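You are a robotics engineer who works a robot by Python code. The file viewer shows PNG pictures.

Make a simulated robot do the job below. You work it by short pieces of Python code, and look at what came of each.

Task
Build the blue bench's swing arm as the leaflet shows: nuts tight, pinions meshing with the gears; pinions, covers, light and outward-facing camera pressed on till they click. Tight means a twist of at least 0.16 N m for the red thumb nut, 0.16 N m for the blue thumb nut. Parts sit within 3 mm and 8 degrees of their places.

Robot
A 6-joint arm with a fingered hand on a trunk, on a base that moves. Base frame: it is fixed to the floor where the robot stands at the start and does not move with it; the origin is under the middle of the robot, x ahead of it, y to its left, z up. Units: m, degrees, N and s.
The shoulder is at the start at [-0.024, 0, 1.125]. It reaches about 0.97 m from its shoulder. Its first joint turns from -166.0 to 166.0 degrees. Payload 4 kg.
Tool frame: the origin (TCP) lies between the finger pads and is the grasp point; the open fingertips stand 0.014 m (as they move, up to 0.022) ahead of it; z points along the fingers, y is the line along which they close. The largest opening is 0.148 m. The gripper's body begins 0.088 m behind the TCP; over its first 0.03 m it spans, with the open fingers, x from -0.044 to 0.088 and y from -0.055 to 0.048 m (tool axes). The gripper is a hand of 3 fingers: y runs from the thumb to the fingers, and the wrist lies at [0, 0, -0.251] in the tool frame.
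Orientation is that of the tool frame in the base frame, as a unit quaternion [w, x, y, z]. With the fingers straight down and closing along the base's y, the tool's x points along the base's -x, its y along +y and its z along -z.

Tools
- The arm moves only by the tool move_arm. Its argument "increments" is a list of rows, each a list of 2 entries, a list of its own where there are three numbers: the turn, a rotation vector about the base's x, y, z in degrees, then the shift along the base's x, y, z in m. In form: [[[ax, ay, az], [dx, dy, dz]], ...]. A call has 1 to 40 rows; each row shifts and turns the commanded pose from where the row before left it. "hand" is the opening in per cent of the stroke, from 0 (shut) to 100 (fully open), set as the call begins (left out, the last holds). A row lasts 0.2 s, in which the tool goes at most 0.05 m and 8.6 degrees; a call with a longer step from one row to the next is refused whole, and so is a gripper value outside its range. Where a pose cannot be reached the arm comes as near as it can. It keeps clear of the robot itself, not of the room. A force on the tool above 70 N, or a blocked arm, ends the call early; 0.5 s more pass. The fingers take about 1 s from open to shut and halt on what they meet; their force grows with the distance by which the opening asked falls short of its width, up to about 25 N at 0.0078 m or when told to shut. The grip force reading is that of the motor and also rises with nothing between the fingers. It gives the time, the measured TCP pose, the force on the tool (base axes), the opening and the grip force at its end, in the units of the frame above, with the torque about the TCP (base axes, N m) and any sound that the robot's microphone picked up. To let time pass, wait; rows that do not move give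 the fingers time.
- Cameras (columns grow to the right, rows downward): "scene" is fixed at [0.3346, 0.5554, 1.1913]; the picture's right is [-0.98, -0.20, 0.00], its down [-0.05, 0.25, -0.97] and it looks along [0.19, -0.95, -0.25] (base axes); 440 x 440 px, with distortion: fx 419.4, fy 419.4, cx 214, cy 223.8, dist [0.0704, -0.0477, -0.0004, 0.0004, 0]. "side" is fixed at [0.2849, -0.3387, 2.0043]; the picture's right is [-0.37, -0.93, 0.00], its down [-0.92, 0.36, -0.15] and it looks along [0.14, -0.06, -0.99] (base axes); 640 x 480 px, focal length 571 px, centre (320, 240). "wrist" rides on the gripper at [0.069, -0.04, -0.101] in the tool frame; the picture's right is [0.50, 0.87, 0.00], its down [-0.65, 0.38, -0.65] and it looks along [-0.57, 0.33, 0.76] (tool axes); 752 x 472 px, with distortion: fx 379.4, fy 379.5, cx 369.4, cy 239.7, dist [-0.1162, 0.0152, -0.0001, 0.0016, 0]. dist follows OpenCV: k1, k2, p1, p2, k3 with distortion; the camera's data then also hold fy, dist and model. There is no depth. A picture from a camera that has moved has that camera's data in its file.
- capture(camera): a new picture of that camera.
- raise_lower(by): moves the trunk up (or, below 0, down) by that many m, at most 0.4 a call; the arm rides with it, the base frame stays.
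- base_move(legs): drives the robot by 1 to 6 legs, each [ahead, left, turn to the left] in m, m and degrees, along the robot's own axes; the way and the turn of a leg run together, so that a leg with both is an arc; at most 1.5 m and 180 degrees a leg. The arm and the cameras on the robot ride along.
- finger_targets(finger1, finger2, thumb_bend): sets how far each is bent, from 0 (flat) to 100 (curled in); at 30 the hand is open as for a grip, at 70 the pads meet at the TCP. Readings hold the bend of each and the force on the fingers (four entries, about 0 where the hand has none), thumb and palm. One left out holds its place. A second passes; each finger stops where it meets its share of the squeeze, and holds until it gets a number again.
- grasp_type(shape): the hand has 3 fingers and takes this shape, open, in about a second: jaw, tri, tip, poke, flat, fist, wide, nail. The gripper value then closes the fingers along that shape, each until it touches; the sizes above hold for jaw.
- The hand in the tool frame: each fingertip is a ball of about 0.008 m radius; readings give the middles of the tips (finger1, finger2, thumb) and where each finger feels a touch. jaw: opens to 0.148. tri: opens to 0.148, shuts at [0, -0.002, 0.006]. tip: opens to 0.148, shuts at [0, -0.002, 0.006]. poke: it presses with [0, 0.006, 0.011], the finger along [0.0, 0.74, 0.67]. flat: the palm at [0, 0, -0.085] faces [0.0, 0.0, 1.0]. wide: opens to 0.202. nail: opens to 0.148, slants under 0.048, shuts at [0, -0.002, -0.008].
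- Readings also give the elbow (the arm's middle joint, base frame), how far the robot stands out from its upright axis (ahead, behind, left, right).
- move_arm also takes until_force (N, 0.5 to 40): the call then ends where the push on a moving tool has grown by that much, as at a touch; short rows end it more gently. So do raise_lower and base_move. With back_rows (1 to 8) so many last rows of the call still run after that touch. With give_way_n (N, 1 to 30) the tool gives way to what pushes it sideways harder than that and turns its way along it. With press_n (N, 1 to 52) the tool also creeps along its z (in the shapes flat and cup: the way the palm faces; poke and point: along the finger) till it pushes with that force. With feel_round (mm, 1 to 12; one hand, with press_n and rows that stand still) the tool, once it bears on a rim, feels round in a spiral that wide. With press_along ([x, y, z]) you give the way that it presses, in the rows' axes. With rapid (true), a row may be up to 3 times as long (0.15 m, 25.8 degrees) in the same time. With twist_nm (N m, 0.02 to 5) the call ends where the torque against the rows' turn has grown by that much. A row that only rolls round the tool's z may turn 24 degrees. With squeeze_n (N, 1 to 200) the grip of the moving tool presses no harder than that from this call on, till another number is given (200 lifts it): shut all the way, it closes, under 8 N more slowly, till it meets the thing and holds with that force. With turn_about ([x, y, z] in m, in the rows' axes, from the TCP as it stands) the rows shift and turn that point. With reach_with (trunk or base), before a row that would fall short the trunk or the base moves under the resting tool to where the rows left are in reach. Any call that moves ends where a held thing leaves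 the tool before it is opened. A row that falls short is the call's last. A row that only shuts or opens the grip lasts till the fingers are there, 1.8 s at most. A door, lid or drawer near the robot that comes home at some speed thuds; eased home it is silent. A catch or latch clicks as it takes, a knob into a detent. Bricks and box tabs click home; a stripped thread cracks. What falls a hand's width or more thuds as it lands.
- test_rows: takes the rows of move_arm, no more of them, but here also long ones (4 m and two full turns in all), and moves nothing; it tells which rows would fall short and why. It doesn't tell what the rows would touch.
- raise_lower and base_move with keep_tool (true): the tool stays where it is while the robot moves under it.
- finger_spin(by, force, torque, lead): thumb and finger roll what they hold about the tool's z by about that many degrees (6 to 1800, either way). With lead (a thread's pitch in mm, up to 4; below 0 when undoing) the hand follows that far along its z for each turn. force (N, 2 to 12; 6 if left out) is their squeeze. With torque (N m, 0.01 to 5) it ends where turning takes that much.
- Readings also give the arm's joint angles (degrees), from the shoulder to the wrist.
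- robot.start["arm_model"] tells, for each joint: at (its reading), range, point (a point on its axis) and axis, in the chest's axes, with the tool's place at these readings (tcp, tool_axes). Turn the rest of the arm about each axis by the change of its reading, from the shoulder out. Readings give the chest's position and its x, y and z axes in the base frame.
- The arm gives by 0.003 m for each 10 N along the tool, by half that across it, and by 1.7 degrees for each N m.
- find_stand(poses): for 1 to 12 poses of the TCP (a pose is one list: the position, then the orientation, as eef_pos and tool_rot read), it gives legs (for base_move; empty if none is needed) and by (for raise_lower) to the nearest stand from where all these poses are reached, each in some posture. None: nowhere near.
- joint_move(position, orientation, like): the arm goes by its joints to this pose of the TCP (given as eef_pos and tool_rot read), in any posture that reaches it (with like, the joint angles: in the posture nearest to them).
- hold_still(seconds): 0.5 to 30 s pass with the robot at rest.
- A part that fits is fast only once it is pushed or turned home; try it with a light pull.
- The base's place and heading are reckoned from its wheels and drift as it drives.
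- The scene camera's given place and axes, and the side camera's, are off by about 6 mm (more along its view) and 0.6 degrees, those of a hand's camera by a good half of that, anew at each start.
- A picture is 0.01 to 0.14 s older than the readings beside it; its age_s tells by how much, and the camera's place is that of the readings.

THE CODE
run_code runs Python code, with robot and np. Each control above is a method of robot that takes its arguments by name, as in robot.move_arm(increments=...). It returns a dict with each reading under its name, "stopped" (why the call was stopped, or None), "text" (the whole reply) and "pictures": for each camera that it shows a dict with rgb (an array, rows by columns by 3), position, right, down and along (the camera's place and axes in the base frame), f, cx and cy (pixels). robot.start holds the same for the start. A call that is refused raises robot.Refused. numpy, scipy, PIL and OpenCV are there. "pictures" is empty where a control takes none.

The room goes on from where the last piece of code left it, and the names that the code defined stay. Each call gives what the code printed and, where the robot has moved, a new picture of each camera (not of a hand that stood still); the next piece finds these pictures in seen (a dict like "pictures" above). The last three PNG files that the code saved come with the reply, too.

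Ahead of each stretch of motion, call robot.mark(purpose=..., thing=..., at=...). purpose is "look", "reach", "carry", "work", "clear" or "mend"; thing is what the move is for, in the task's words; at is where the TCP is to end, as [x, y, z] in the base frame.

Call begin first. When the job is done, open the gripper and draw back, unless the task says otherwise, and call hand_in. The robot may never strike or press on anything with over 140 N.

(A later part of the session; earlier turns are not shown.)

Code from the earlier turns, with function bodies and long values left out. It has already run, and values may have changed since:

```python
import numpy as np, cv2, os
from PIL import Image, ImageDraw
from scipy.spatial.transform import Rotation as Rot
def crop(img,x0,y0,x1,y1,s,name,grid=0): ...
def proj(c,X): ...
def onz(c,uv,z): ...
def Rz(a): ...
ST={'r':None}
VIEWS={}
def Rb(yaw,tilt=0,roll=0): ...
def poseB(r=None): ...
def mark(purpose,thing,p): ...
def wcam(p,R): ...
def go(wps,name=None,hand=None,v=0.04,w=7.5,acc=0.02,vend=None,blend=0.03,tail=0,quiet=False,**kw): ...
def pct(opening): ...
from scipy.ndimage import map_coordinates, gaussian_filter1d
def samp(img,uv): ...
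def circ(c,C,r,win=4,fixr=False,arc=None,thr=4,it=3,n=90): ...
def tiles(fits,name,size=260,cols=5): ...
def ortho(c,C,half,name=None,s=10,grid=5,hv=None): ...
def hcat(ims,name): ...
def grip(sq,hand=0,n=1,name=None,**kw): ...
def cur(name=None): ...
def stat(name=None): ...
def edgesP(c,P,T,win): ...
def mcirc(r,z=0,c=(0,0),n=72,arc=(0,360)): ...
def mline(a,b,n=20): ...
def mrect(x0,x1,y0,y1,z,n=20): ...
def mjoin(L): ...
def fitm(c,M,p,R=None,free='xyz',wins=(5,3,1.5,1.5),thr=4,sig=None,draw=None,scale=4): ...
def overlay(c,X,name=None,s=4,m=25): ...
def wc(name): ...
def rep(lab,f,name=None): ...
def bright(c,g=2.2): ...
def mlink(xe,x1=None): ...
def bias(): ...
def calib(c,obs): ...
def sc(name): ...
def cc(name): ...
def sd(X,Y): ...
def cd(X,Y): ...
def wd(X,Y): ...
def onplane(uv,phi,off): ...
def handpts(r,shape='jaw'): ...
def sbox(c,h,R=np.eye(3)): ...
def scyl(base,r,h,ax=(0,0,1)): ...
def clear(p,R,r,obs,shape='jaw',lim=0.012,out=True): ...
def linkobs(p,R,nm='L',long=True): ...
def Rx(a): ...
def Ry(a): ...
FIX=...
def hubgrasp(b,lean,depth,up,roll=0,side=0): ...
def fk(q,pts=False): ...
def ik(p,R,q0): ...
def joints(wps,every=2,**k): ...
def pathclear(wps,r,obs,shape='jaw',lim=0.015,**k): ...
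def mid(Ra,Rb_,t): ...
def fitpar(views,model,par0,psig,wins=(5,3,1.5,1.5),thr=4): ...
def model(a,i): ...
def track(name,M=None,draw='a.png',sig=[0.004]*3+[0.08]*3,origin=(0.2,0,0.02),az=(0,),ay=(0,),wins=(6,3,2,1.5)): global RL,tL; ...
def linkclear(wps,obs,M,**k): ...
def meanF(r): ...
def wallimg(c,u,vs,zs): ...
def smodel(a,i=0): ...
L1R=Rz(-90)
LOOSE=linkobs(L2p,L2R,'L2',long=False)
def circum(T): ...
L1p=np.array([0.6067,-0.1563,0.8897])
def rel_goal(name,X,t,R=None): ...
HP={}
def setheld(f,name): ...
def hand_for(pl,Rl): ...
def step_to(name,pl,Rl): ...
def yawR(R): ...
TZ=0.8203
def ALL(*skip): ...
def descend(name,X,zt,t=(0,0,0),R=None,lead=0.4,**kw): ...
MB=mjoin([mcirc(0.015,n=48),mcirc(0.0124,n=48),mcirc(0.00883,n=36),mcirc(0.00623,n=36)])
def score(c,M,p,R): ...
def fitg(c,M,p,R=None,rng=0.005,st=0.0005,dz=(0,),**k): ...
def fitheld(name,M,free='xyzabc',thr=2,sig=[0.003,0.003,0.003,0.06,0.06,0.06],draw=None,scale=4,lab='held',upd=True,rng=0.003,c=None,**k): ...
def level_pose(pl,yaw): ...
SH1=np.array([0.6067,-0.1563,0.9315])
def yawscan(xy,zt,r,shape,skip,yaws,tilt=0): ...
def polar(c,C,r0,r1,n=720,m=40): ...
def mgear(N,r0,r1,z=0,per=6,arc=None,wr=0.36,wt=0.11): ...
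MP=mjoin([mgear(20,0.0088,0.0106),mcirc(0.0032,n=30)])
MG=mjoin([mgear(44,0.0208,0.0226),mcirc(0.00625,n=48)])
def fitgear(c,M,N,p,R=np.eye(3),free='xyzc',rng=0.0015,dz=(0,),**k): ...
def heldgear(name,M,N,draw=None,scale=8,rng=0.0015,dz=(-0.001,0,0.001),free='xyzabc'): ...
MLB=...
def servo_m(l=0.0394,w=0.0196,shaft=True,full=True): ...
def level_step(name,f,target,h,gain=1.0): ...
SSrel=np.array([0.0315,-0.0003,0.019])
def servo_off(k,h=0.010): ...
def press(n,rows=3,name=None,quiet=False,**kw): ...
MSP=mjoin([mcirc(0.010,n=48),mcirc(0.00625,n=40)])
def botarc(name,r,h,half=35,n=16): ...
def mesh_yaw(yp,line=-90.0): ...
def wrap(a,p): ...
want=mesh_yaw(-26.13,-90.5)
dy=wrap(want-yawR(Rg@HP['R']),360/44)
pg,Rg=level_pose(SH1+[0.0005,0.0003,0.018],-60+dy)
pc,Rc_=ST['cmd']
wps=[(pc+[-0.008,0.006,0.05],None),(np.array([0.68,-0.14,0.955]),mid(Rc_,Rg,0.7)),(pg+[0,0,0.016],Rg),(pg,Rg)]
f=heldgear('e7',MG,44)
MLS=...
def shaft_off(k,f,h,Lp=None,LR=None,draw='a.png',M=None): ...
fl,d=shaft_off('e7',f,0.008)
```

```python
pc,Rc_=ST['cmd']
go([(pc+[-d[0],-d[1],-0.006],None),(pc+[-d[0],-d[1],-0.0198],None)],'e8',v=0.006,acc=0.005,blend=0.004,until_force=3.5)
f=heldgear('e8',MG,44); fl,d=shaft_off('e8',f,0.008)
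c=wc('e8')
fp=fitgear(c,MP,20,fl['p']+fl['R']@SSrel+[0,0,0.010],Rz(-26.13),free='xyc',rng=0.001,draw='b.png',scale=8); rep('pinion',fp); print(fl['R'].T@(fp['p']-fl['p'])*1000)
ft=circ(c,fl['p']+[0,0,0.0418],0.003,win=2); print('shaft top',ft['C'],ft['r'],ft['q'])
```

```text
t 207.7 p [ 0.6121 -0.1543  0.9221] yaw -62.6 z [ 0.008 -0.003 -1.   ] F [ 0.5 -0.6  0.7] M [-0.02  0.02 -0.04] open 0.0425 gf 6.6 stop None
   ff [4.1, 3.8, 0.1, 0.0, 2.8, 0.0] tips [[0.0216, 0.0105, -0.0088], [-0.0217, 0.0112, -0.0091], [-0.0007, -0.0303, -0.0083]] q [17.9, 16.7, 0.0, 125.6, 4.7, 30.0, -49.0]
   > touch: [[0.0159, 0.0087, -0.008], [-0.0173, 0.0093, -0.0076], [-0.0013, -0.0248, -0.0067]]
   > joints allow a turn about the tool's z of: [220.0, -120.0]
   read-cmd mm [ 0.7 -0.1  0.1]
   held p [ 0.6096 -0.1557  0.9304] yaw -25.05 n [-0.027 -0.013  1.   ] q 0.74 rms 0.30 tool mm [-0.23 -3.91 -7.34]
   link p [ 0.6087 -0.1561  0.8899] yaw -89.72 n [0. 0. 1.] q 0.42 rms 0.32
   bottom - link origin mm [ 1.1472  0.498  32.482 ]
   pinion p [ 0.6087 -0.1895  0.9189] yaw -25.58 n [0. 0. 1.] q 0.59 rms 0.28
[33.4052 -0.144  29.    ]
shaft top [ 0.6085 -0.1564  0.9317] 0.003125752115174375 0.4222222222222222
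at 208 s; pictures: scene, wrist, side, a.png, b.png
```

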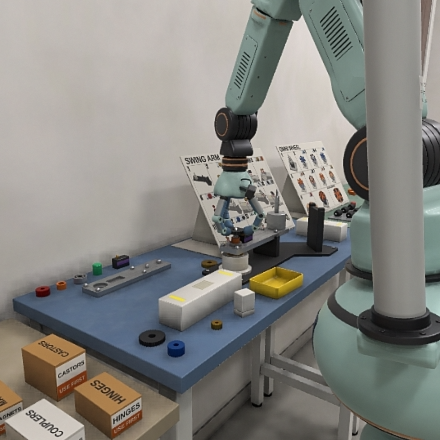

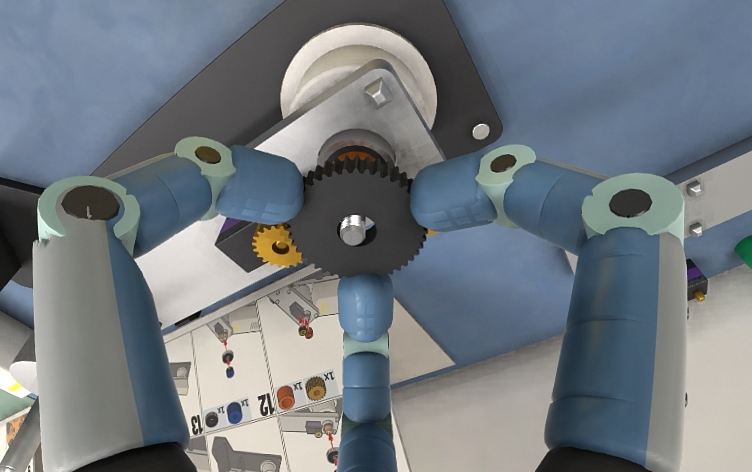

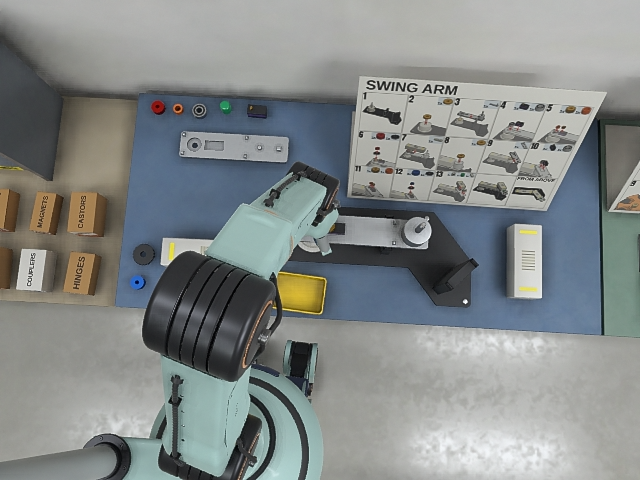

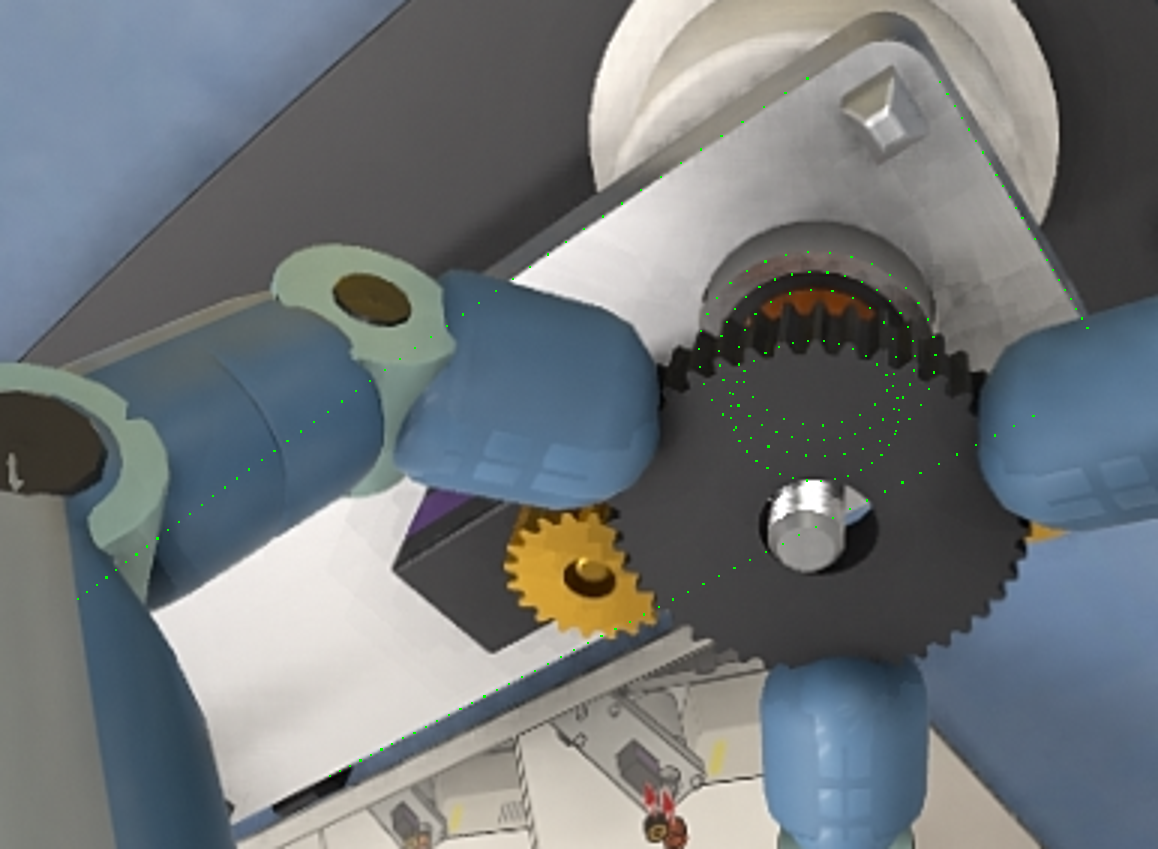

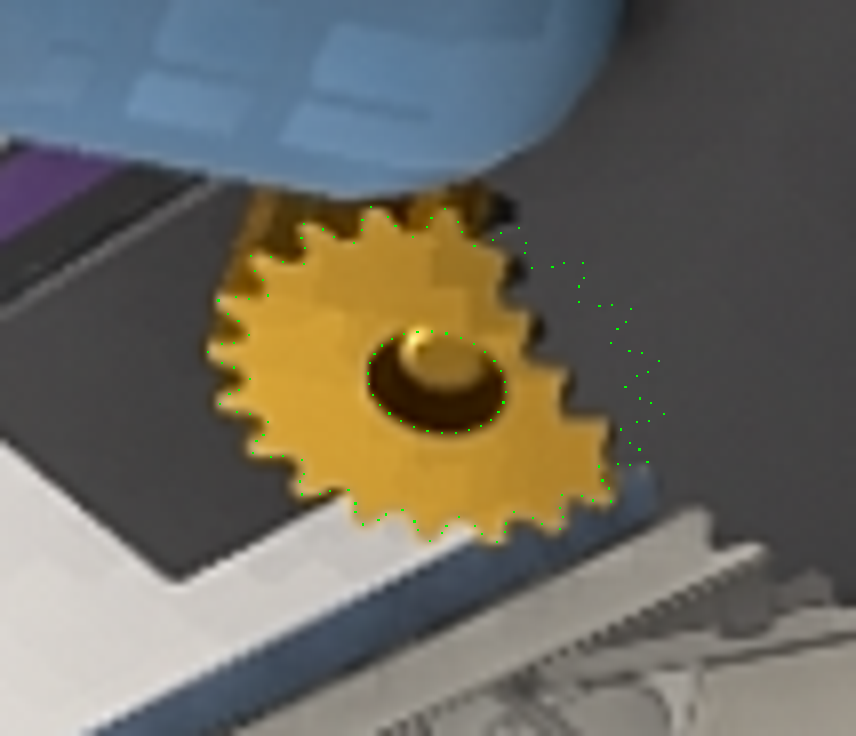

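```python
MSH=mjoin([mcirc(0.0031,0.0418,n=24)])
for k in['p10','s7','s8','e8']:
    c=wc(k); M=MLB if k=='p10' else MLS
    M=mjoin([M,MSH,MSH])
    fl_=fitg(c,M,L1p+[0.001,0,0],L1R,rng=0.003,dz=(-0.001,0,0.001),free='xyzc',thr=3,draw=True,scale=2); rep(k,fl_)
    for z in(0.029,0.030):
        fp=fitgear(c,MP,20,fl_['p']+fl_['R']@[0.032,0,z],Rz(-26.13),free='xyc',rng=0.002); print('     ',z,(fl_['R'].T@(fp['p']-fl_['p'])*1000).round(2),'%.1f'%yawR(fp['R']),'%.2f'%fp['q'])
    fp=fitgear(c,MP,20,fp['p'],fp['R'],free='xyzc',rng=0.0); print('      free',(fl_['R'].T@(fp['p']-fl_['p'])*1000).round(2))
    if k=='s8': fl_['im'].save('a.png')
crop(VIEWS['s8']['wrist']['rgb'],210,170,420,300,6,'b.png')
```

```text
p10 p [ 0.607  -0.1569  0.8904] yaw -89.76 n [0. 0. 1.] q 0.62 rms 0.31
      0.029 [31.56 -0.34 29.  ] -26.1 0.81
      0.03 [30.85 -0.31 30.  ] -26.1 0.84
      free [30.44 -0.3  30.57]
   s7 p [ 0.6078 -0.1557  0.89  ] yaw -90.10 n [0. 0. 1.] q 0.42 rms 0.25
      0.029 [32.77 -0.33 29.  ] -26.3 0.79
      0.03 [32.   -1.05 30.  ] -26.2 0.77
      free [31.54 -1.49 30.61]
   s8 p [ 0.6076 -0.1557  0.8895] yaw -89.81 n [0. 0. 1.] q 0.55 rms 0.30
      0.029 [33.09 -0.01 29.  ] -26.2 0.88
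      0.03 [32.32 -0.71 30.  ] -26.3 0.93
      free [31.92 -1.07 30.51]
   e8 p [ 0.6088 -0.1561  0.8898] yaw -89.72 n [0. 0. 1.] q 0.44 rms 0.34
      0.029 [33.61 -0.11 29.  ] -26.2 0.71
      0.03 [32.82 -0.7  30.  ] -26.2 0.75
      free [32.15 -1.21 30.85]
at 208 s; pictures: a.png, b.png
```

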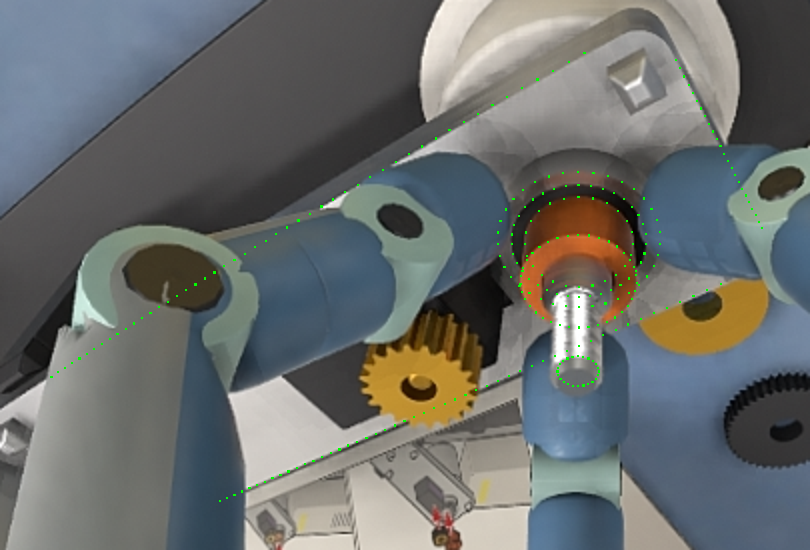

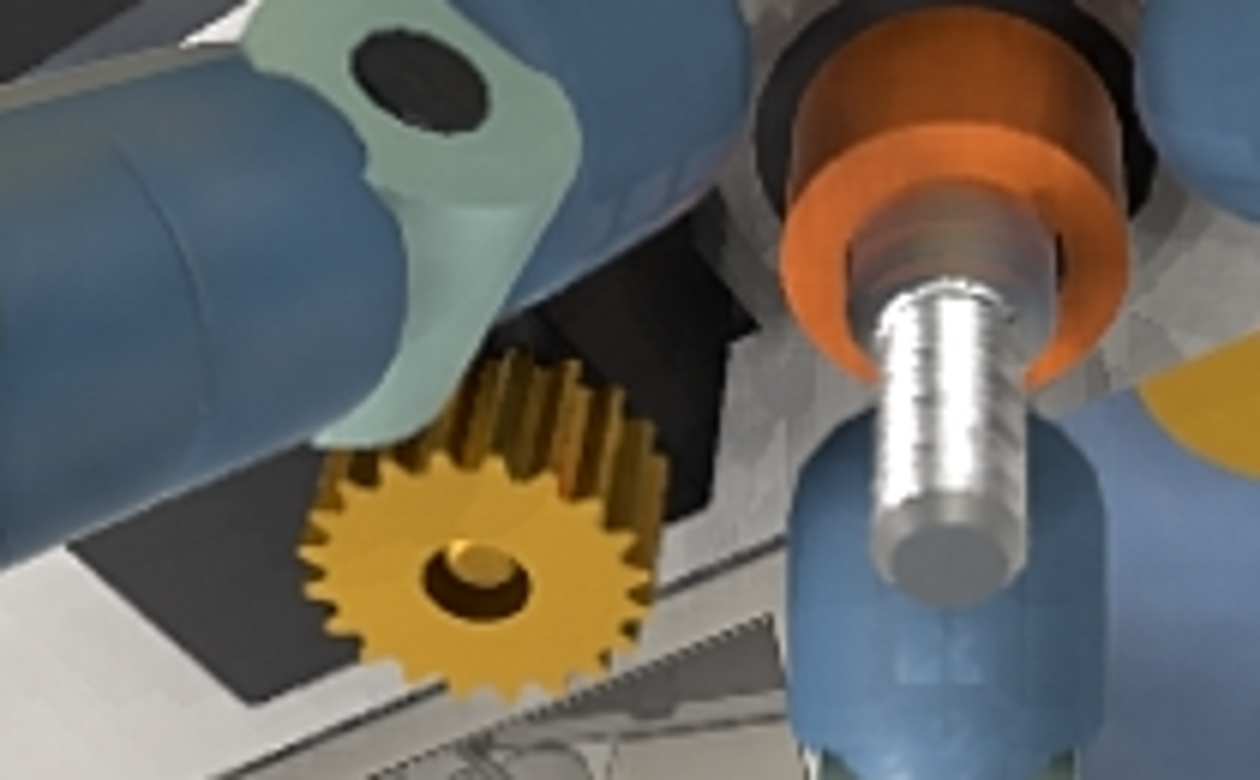

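```python
SSrel=np.array([0.0323,-0.0006,0.020])
want=mesh_yaw(-26.2,-91.0)
n=f['R'][:,2]; Rl=Rot.from_rotvec(np.cross(n,[0,0,1.])*0.8).as_matrix()@f['R']; Rl=Rz(wrap(want-yawR(Rl),360/44))@Rl
tgt=fl['p']+[-0.0001,-0.0001,0]
g1=step_to('e8',tgt+[0,0,0.0312+0.008],Rl); g2=step_to('e8',tgt+[0,0,0.0205+0.008],Rl)
go([g1,g2],'e9',v=0.002,w=1.5,acc=0.002,blend=0.001,until_force=3.5,tail=2)
f=heldgear('e9',MG,44); fl,d=shaft_off('e9',f,0.008,M=mjoin([MLS,MSH,MSH])); print('phase err',wrap(want-yawR(f['R']),360/44))
crop(VIEWS['e9']['wrist']['rgb'],220,130,460,330,5,'b.png')
```

```text
t 210.1 p [ 0.6097 -0.1561  0.9119] yaw -64.2 z [-0.01  -0.016 -1.   ] F [-0.1  0.5  0.7] M [-0.05  0.01  0.02] open 0.0424 gf 5.7 stop None
   ff [4.7, 3.8, 0.0, 0.1, 3.3, 0.0] tips [[0.0216, 0.0105, -0.0088], [-0.0217, 0.0112, -0.0091], [-0.0007, -0.0303, -0.0083]] q [17.4, 18.5, 0.0, 125.4, 2.4, 29.1, -45.1]
   > mean force: [-0.01, 0.97, 1.09]
   > touch: [[0.0161, 0.0078, -0.0079], [-0.0166, 0.009, -0.0083], [-0.001, -0.0255, -0.007]]
   > joints allow a turn about the tool's z of: [210.0, -120.0]
   read-cmd mm [-0.6 -1.3  2. ]
   held p [ 0.608 -0.157  0.918] yaw -26.24 n [-0.002 -0.003  1.   ] q 0.77 rms 0.31 tool mm [-0.04 -3.94 -7.52]
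   link p [ 0.6083 -0.1548  0.8907] yaw -90.15 n [0. 0. 1.] q 0.30 rms 0.28
   bottom - link origin mm [-0.3034 -2.1369 19.2929]
phase err -0.1228004020421567
at 210 s; pictures: scene, wrist, side, a.png, b.png
```

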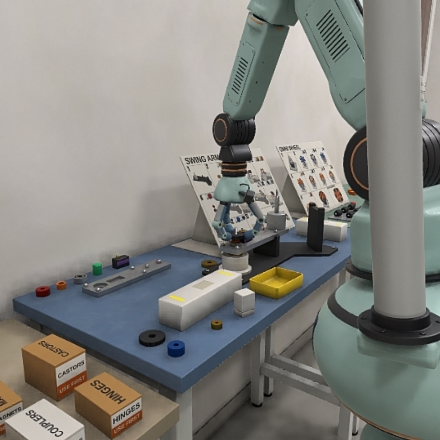

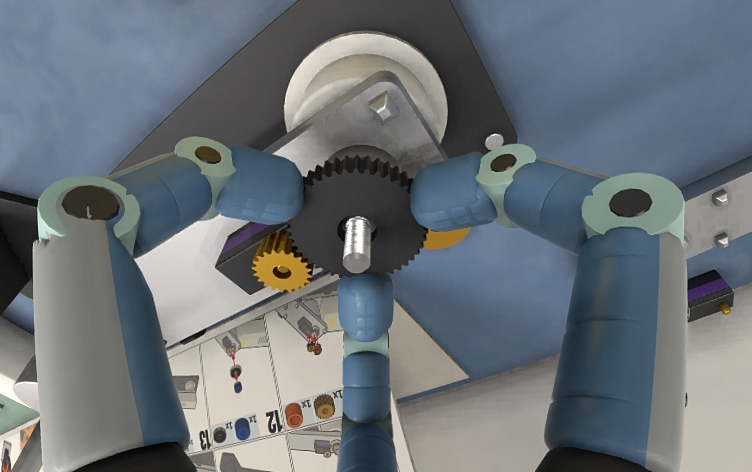

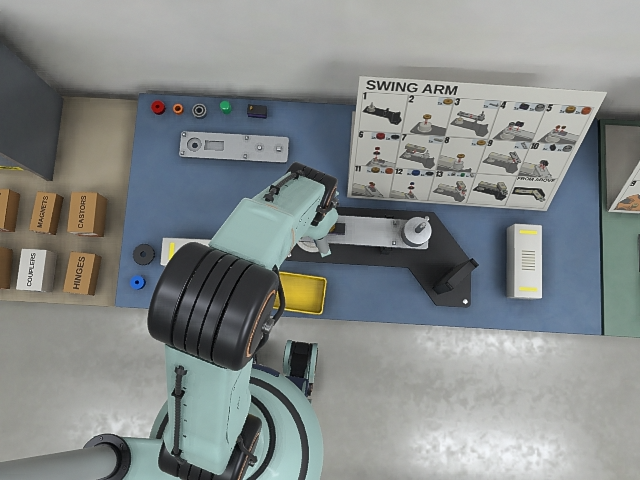

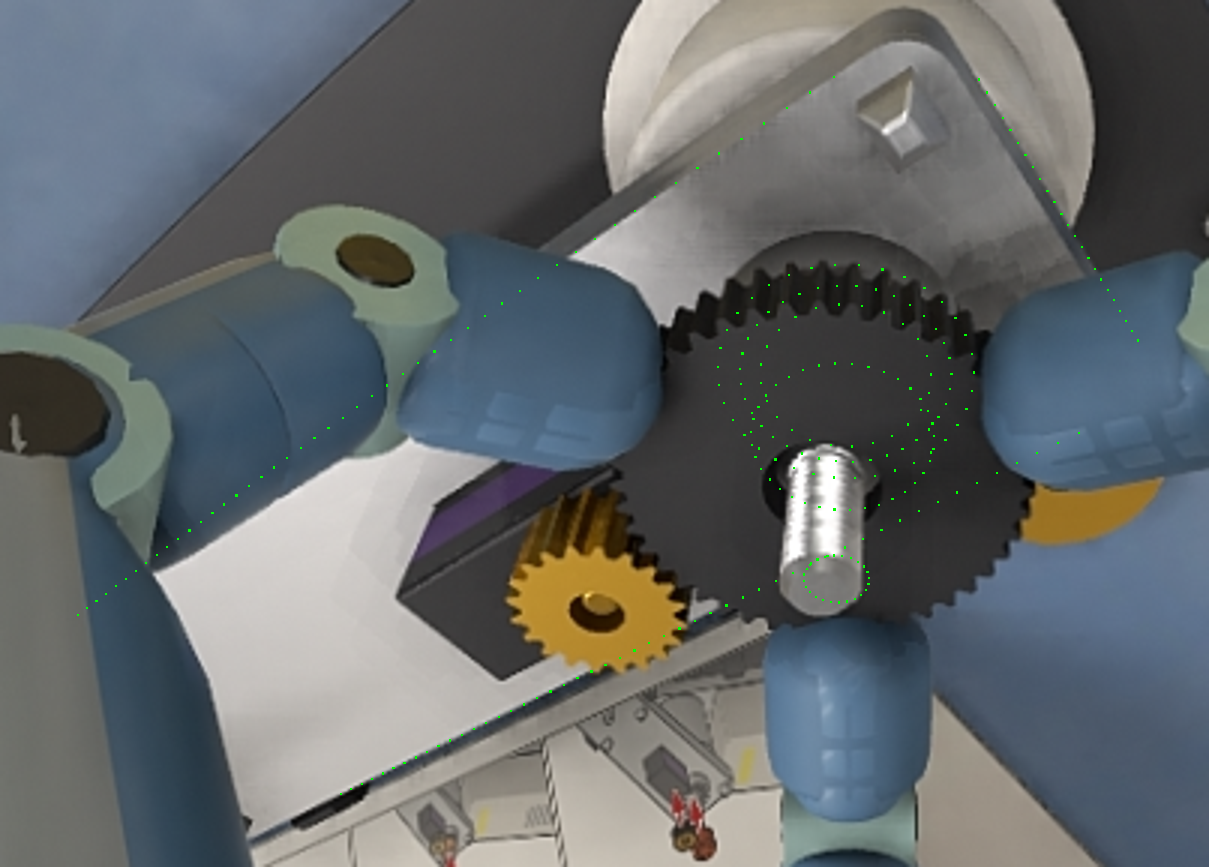

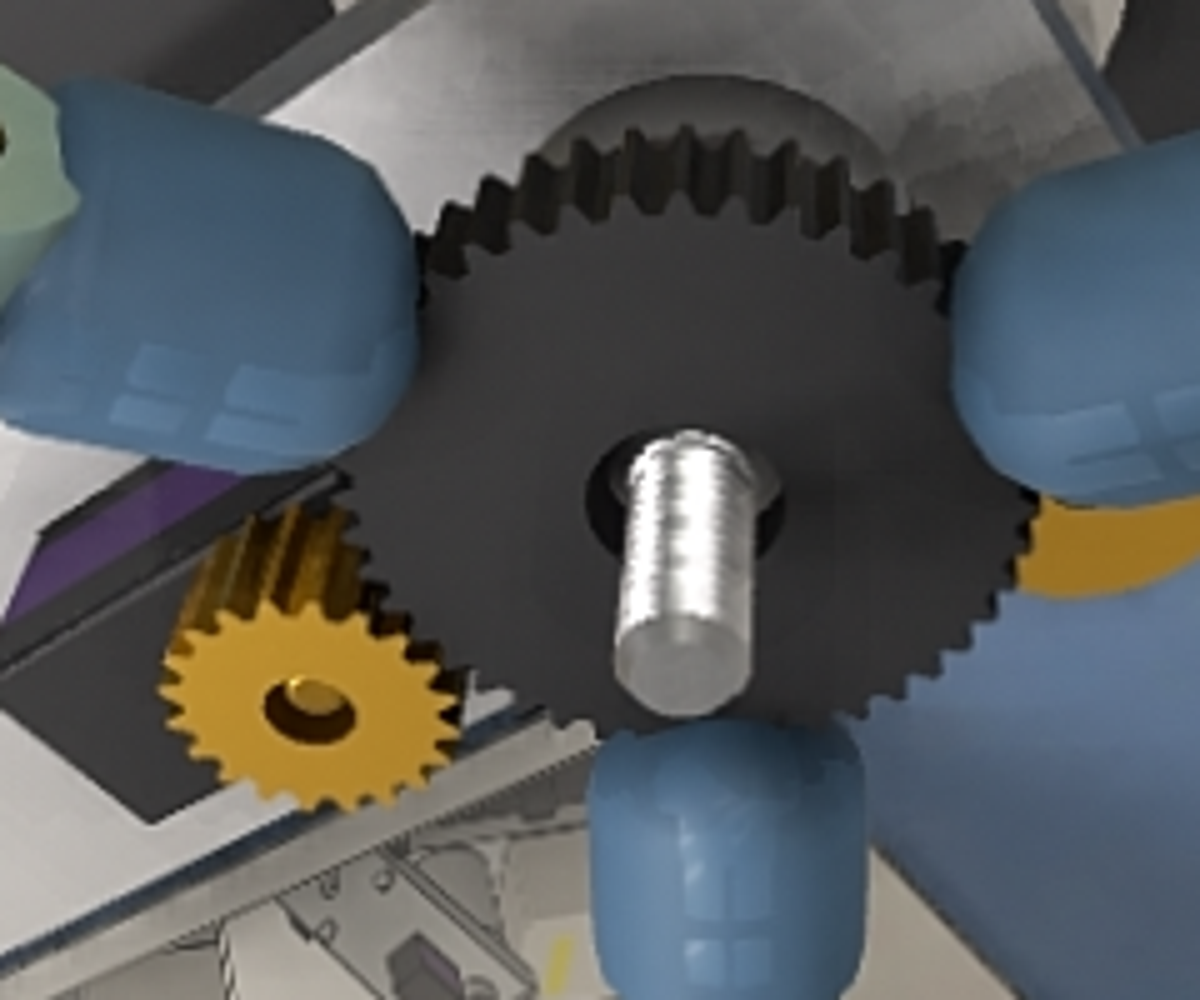

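```python
mark('clear','gear',[0.6067,-0.1563,0.95])
pc,Rc_=ST['cmd']
grip(6,hand=pct(0.054),n=1,name='e10')
c=wc('e10')
fg=fitgear(c,MG,44,f['p'],f['R'],free='xyzc',dz=(-0.001,0,0.001),draw='a.png',scale=5); rep('gear',fg)
fp=fitgear(c,MP,20,fg['p']+[-0.0006,-0.032,0.002],Rz(-26.13),free='xyzc',rng=0.002); rep('pinion',fp); print((fp['p']-fg['p'])*1000)
fp2=fitgear(c,MP,20,fg['p']+[-0.0006,-0.032,0.002],Rz(-26.13),free='xyc',rng=0.002); print((fp2['p']-fg['p'])*1000)
ortho(bright(c),fg['p']+[0,-0.012,0.0],0.028,'b.png',s=16,grid=0,hv=0.04)
```

```text
t 211.5 p [ 0.6098 -0.1563  0.9117] yaw -64.2 z [-0.01  -0.016 -1.   ] F [-0.3  0.3  1.1] M [ 0.   -0.01  0.02] open 0.0531 gf 0.0 stop None
   ff [0.0, 0.0, 0.0, 0.1, 0.0, 0.0] tips [[0.0299, 0.0169, -0.0048], [-0.0303, 0.0171, -0.0048], [0.0005, -0.0342, -0.0036]] q [17.4, 18.5, 0.0, 125.4, 2.4, 29.1, -45.1]
   > mean force: [0.05, 0.64, 0.31]
   > joints allow a turn about the tool's z of: [210.0, -120.0]
   gear p [ 0.608  -0.1569  0.9181] yaw -26.63 n [-0.002 -0.003  1.   ] q 0.87 rms 0.29
   pinion p [ 0.6076 -0.1884  0.9198] yaw -26.18 n [0. 0. 1.] q 0.99 rms 0.25
[ -0.3212 -31.5085   1.7175]
[ -0.5064 -31.2626   2.    ]
at 212 s; pictures: scene, wrist, side, a.png, b.png
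```

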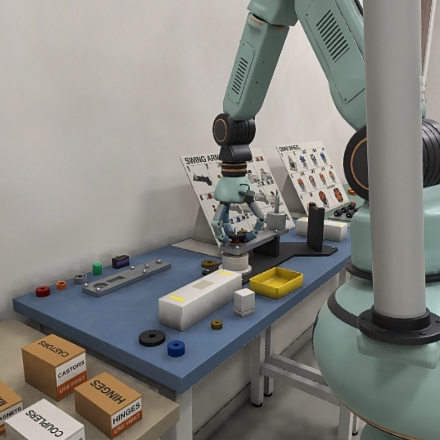

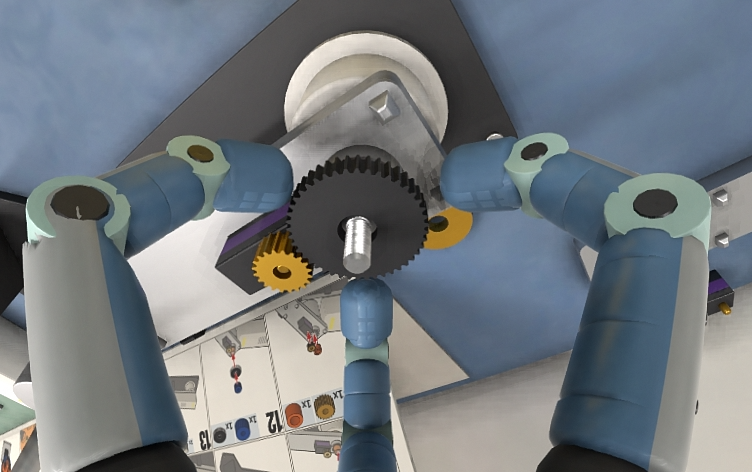

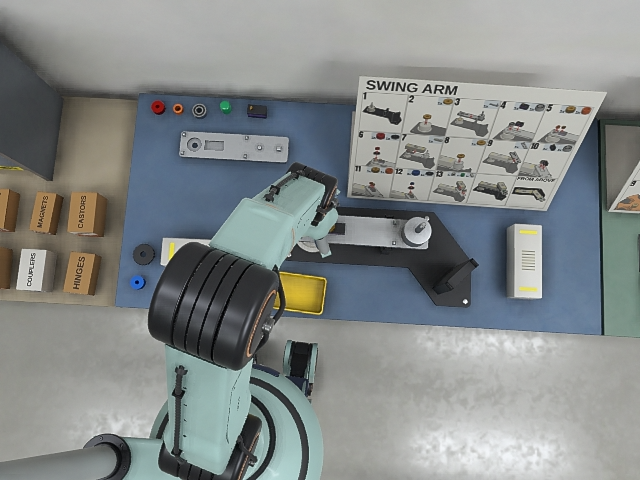

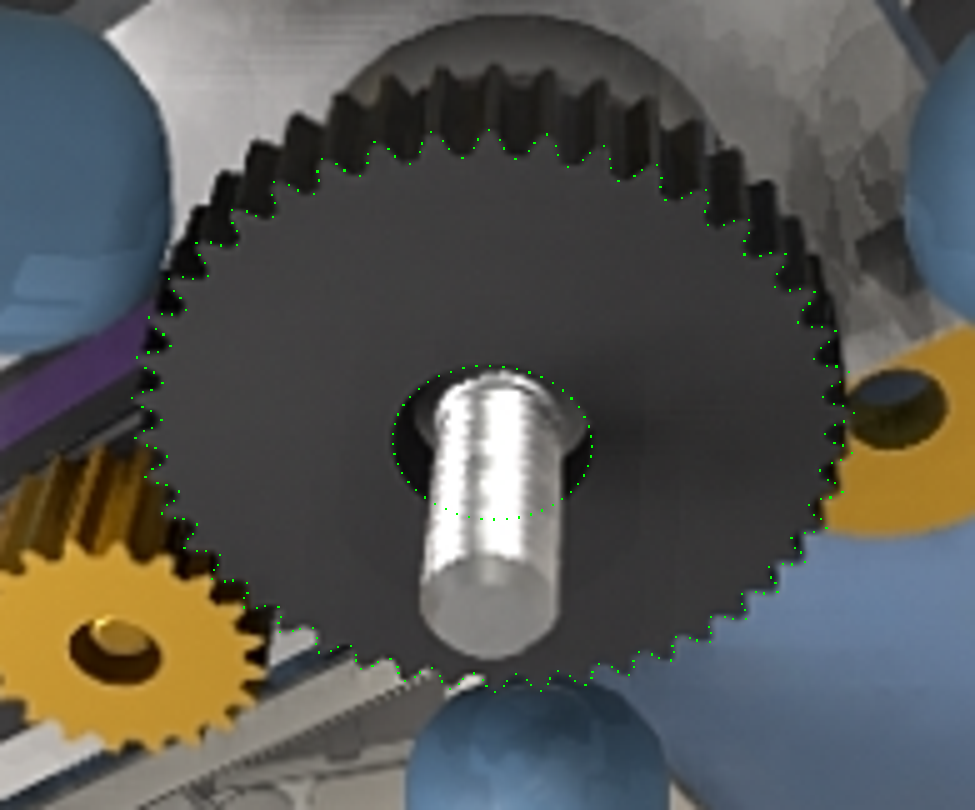

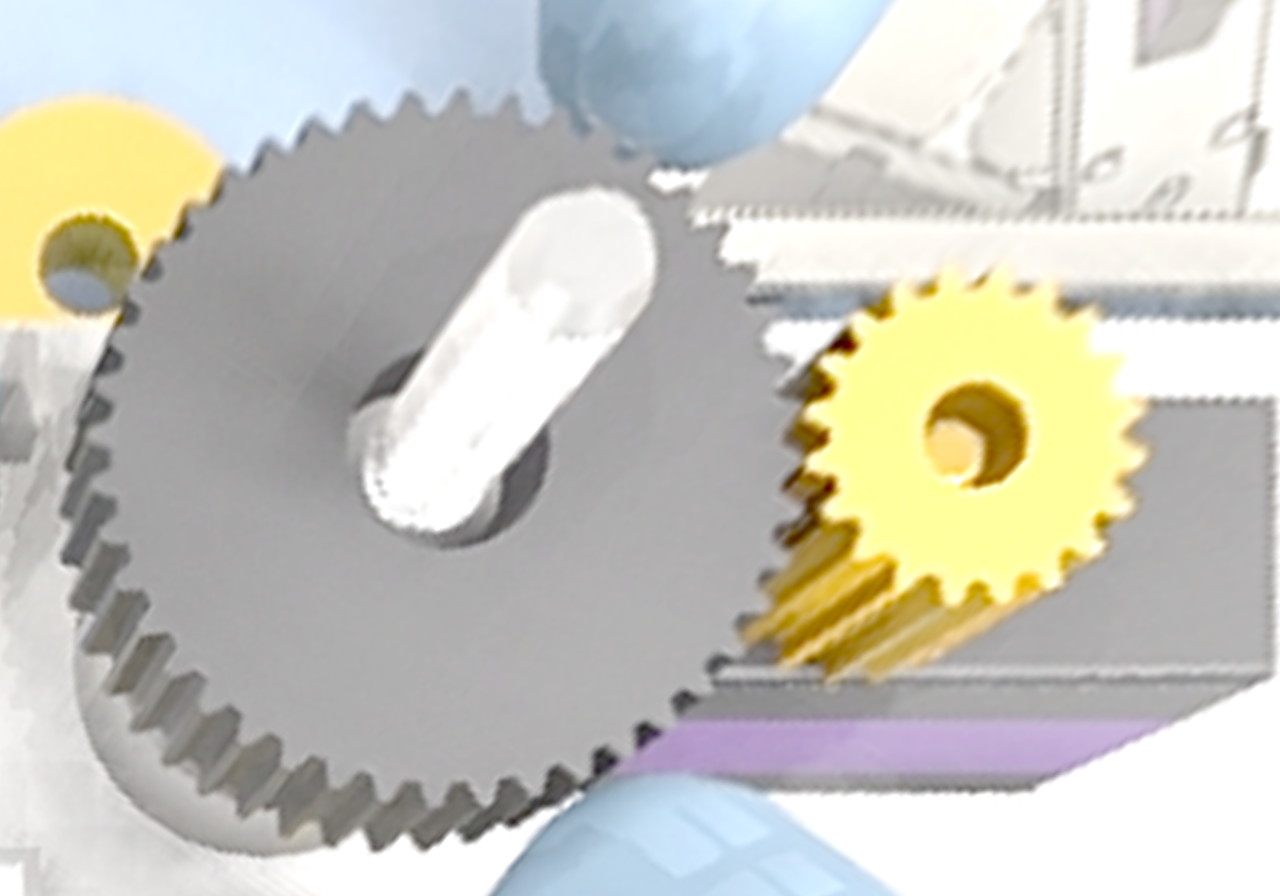

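```python
FIX['gearA1']=scyl([0.6072,-0.1565,0.910],0.0226,0.008); LOOSE.pop('gearB'); FIX['pinA']=scyl([0.6067,-0.1882,0.9097],0.0106,0.010)
ims=[]
for k,C in(('g8',(0.6072,-0.1559)),('e10',(0.608,-0.1567)),('s8',(0.6075,-0.1557))):
    c=wc(k); a0=np.arctan2(c['position'][1]-C[1],c['position'][0]-C[0]); zz=np.arange(0.935,0.908,-0.00004); aa=a0+np.radians(np.linspace(-85,85,300))
    X=np.stack([C[0]+0.004*np.cos(aa)[None]+0*zz[:,None],C[1]+0.004*np.sin(aa)[None]+0*zz[:,None],zz[:,None]+0*aa[None]],-1)
    G=samp(c['rgb'],proj(c,X.reshape(-1,3)).reshape(len(zz),len(aa),2)); ims.append(Image.fromarray(np.clip(G,0,255).astype(np.uint8)))
    g=G[(zz<0.929)&(zz>0.9175)].mean(2); g=g-gaussian_filter1d(g,25,axis=0); S=(np.abs(np.fft.rfft(g*np.hanning(len(g))[:,None],4096,axis=0))**2).sum(1); fr=np.fft.rfftfreq(4096,0.04); ok=fr>0.3; print(k,1/fr[ok][S[ok].argmax()])
hcat(ims,'a.png')
LOOSE['red']=scyl([0.8582,0.198,TZ],0.0138,0.014)
for sh,zt in(('nail',0.822),('jaw',0.836)):
    for t in(3,5):
        print(sh,t); yawscan((0.8582,0.198),zt,0.025,sh,['red'],range(-95,-69,5),t)
```

```text
g8 1.2506870229007634
e10 3.2768
s8 3.2768
nail 3
   -95 sp1:f2dist -0.7 wall:wrist 3.9 brg1:f2mid 27.6
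   -90 sp1:f2dist 2.7 wall:wrist 3.9 brg1:f2mid 31.2
   -85 wall:wrist 3.9 sp1:f2dist 5.6 brg1:f2mid 35.0
   -80 wall:f2mid 3.0 sp1:f2dist 8.5 brg1:f2mid 39.0
   -75 wall:f2mid -1.1 sp1:f2dist 11.4 L2plate:thmid 36.4
   -70 wall:f2mid -4.9 sp1:f2dist 14.3 L2plate:thmid 32.3
nail 5
   -95 sp1:f2dist -0.9 wall:f1mid 9.0 brg1:f2mid 27.5
   -90 sp1:f2dist 2.4 wall:wrist 12.7 brg1:f2mid 31.0
   -85 sp1:f2dist 5.4 wall:f2mid 9.0 brg1:f2mid 34.9
   -80 wall:f2mid 4.6 sp1:f2dist 8.3 brg1:f2mid 38.9
   -75 wall:f2mid 0.5 sp1:f2dist 11.1 L2plate:thmid 36.1
   -70 wall:f2mid -3.2 sp1:f2dist 14.0 L2plate:thmid 32.0
jaw 3
   -95 sp1:f2dist 1.5 wall:wrist 3.9 brg1:f2dist 33.7
   -90 wall:wrist 3.9 sp1:f2dist 4.0 brg1:f2dist 36.4
   -85 wall:wrist 3.9 sp1:f2dist 6.6 brg1:f2dist 39.4
   -80 wall:wrist 3.9 sp1:f2dist 9.3 brg1:f2dist 42.5
   -75 wall:wrist 3.9 sp1:f2dist 12.0 L2plate:thmid 43.7
   -70 wall:f2mid 1.7 sp1:f2dist 14.7 L2plate:thmid 41.0
jaw 5
   -95 sp1:f2dist 1.6 wall:wrist 12.7 brg1:f2dist 33.8
   -90 sp1:f2dist 4.2 wall:wrist 12.7 brg1:f2dist 36.5
   -85 sp1:f2dist 6.8 wall:wrist 12.7 brg1:f2dist 39.4
   -80 sp1:f2dist 9.5 wall:f2mid 10.0 brg1:f2dist 42.6
   -75 wall:f2mid 6.5 sp1:f2dist 12.2 L2plate:thmid 43.1
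   -70 wall:f2mid 3.2 sp1:f2dist 14.8 L2plate:thmid 40.3
at 212 s; pictures: a.png
```

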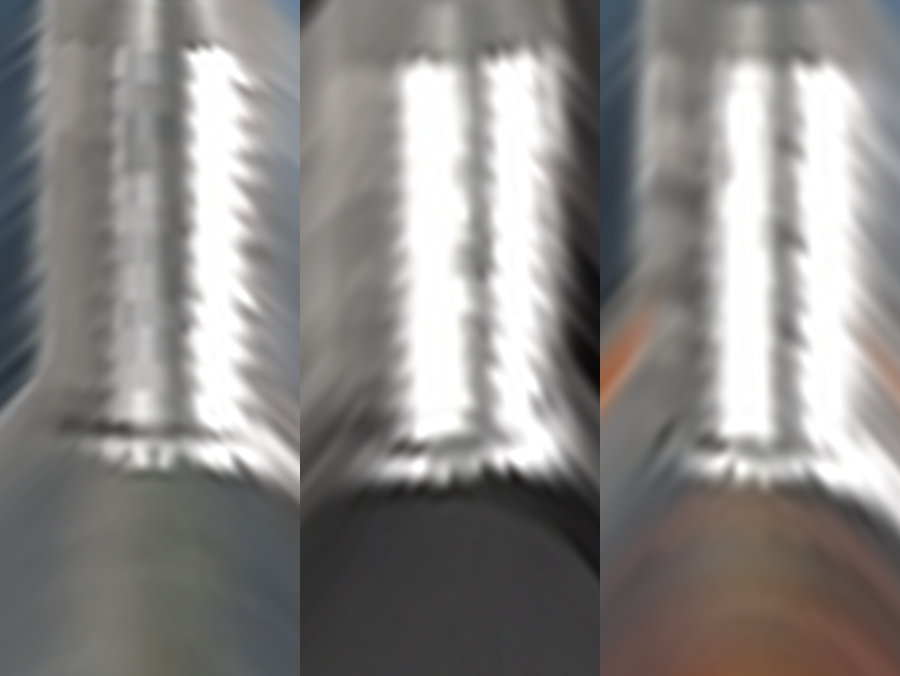

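```python
ST['cmd']=((cur('e10')[0]+poseB()[0])/2,ST['cmd'][1]); pc,Rc_=ST['cmd']
Rg=Rb(-86,4.5); N0=np.array([0.8582,0.198,0.822]); hov=N0-Rg[:,2]*0.036
wps=[(pc+[0,0,0.04],None),(np.array([0.80,0.17,0.935]),Rg),(hov-Rg[:,2]*0.025,Rg),(hov,Rg)]
pathclear(wps,0.034,ALL('gearA1'),'nail',lim=0.02)
mark('reach','red thumb nut',N0)
go([(pc+[0,0,0.032],None)],v=0.02,acc=0.012,vend=0.015,quiet=True)
go(wps[1:],'n1',hand=pct(0.036),squeeze_n=12,v=0.048,acc=0.02,blend=0.04)
c=wc('n1'); stat('n1'); Image.fromarray(c['rgb']).resize((1504,944),Image.BICUBIC).save('a.png')
```

```text
path wall f2mid 10.3 [0.855 0.198 0.858]
   path servo1 thtip 12.4 [ 0.611 -0.156  0.911]
   path pinA thtip 13.0 [ 0.611 -0.156  0.911]
   path spA thtip 14.0 [ 0.611 -0.156  0.911]
   path sh1 thtip 17.2 [ 0.611 -0.156  0.911]
   path brgA thtip 17.3 [ 0.611 -0.156  0.911]
   path L1plate f1tip 19.0 [ 0.611 -0.156  0.911]
t 215.7 p [0.8529 0.1996 0.8577] yaw -86.0 z [ 0.082  0.001 -0.997] F [-0.4 -0.7 -0.6] M [ 0.01 -0.   -0.01] open 0.0352 gf 0.1 stop None
   ff [0.0, 0.1, 0.0, 0.1, 0.0, 0.0] tips [[0.0224, 0.0131, -0.0084], [-0.0217, 0.0133, -0.008], [0.0, -0.0261, -0.0072]] q [-21.3, 52.9, 0.0, 66.1, -5.6, 49.8, 20.6]
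   > joints allow a turn about the tool's z of: [150.0, -190.0]
   read-cmd mm [-2.5  1.6 -0.2]
   cam-pose [0.8543 0.1992 0.8575] yaw -86.04 z [ 0.0804  0.0028 -0.9968]
at 216 s; pictures: scene, wrist, side, a.png
```

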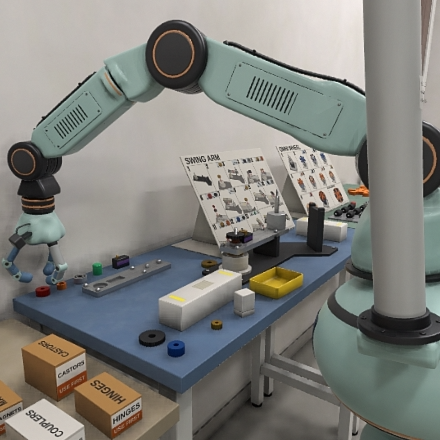

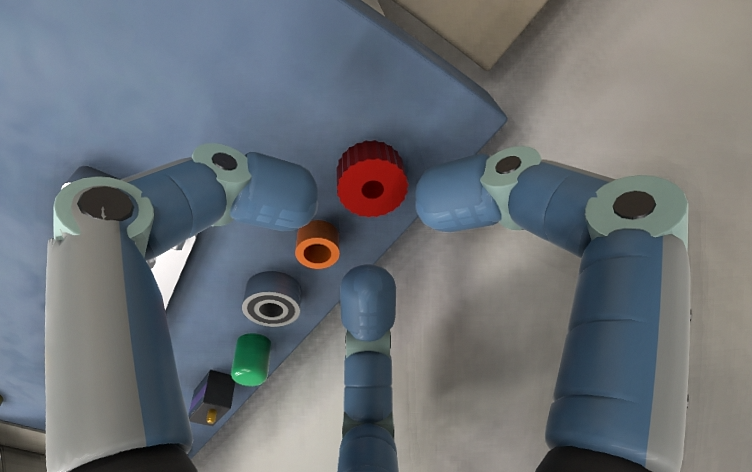

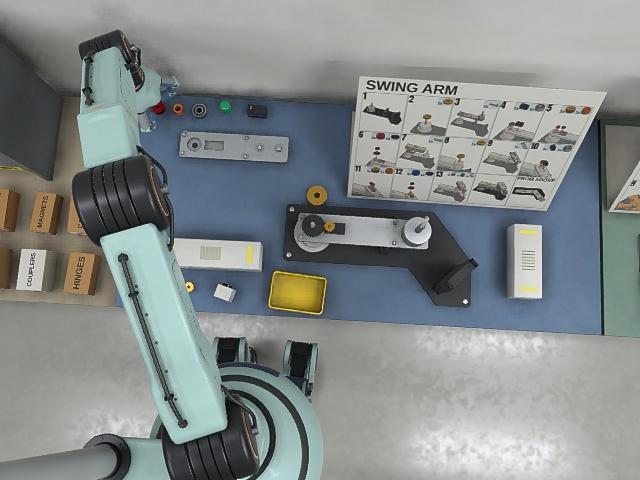

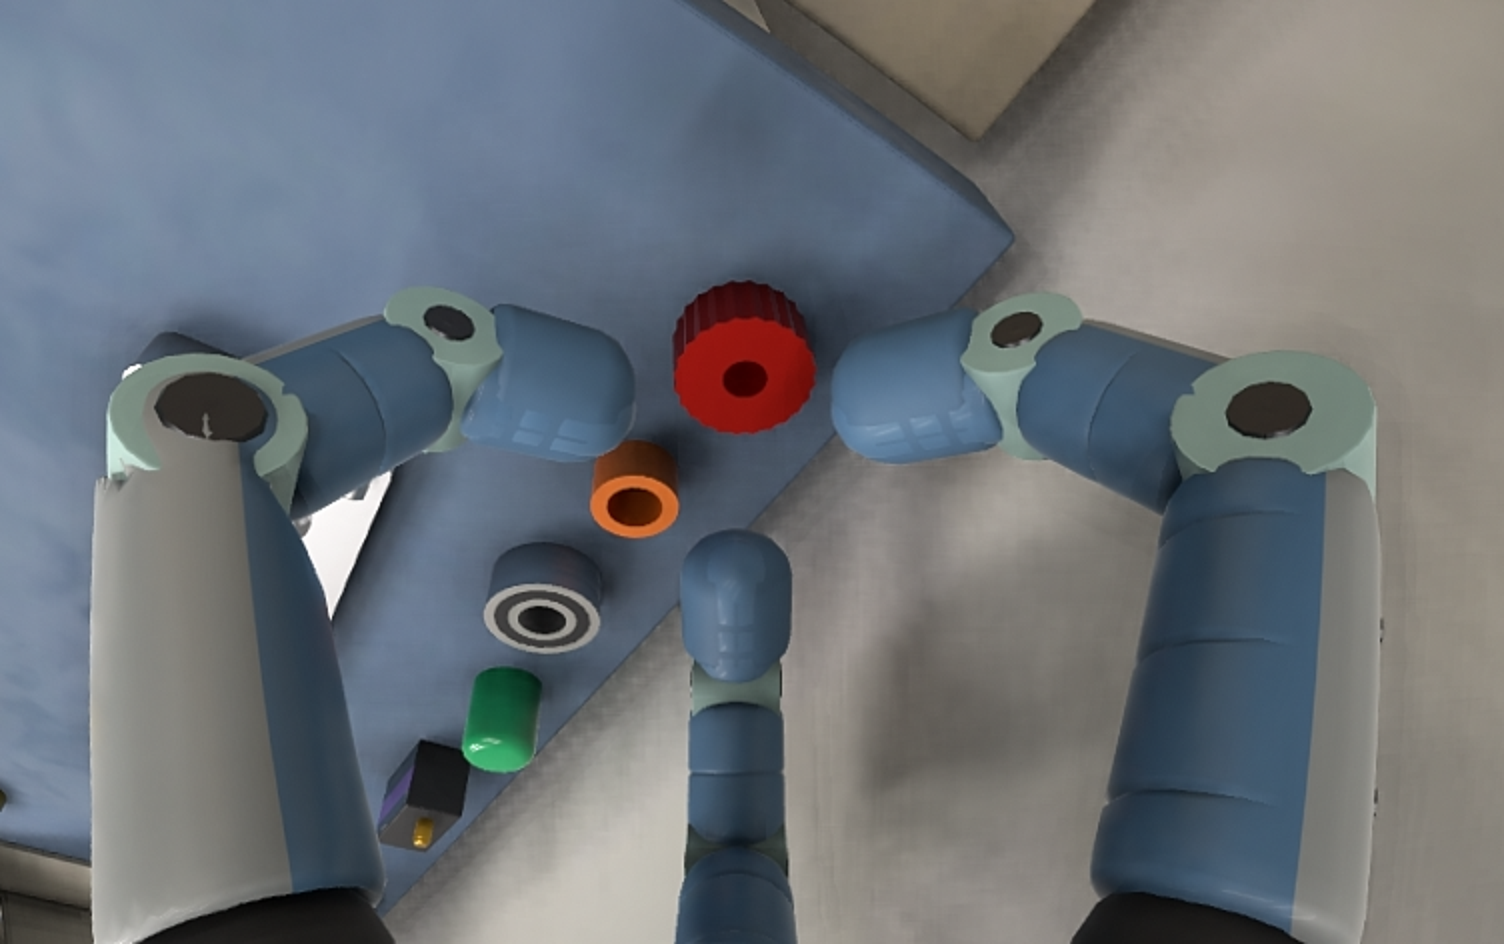

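```python
c=wc('n1')
fs1=fitg(c,MSP,onz(c,(317.5,253),TZ+0.012),free='xyz',rng=0.002); rep('sp1',fs1)
fb1=fitg(c,MB,onz(c,(271,309),TZ+0.014),free='xyz',rng=0.002); rep('brg1',fb1)
zt=(fs1['p'][2]-0.012+fb1['p'][2]-0.014)/2; print('table',zt)
for H in(0.014,0.016):
    C0=onz(c,(372.5,189.5),zt+H); fo=circ(c,C0,0.0137,win=2.5); fi=circ(c,C0,0.0042,win=2); fb=circ(c,fo['C']-[0,0,H],fo['r'],win=3,arc=(130,230),fixr=True)
    print(H,fo['C'],fo['r'],fi['C'],fi['r'],(fb['C']-fo['C'])*1000)
tiles([('o',fo),('i',fi),('b',fb)],'a.png',size=400)
print('back edge',onz(c,np.array([(505,121),(440,186),(345,298),(200,450)]),zt))
```

```text
sp1 p [0.8592 0.1538 0.8313] yaw 0.00 n [0. 0. 1.] q 1.00 rms 0.11
   brg1 p [0.8574 0.1067 0.833 ] yaw 0.00 n [0. 0. 1.] q 1.00 rms 0.14
table 0.8191385118839326
0.014 [0.8598 0.1973 0.8331] 0.013728899822365729 [0.8599 0.1972 0.8331] 0.004334648197649072 [  0.1841  -0.105  -14.    ]
0.016 [0.8589 0.1984 0.8351] 0.013501138282379466 [0.8589 0.1983 0.8351] 0.0042627427590504014 [  0.9549  -1.0031 -16.    ]
back edge [[ 0.8928  0.2445  0.8191]
 [ 0.8911  0.2065  0.8191]
 [ 0.8957  0.1192  0.8191]
 [ 0.8972 -0.181   0.8191]]
at 216 s; pictures: a.png
```

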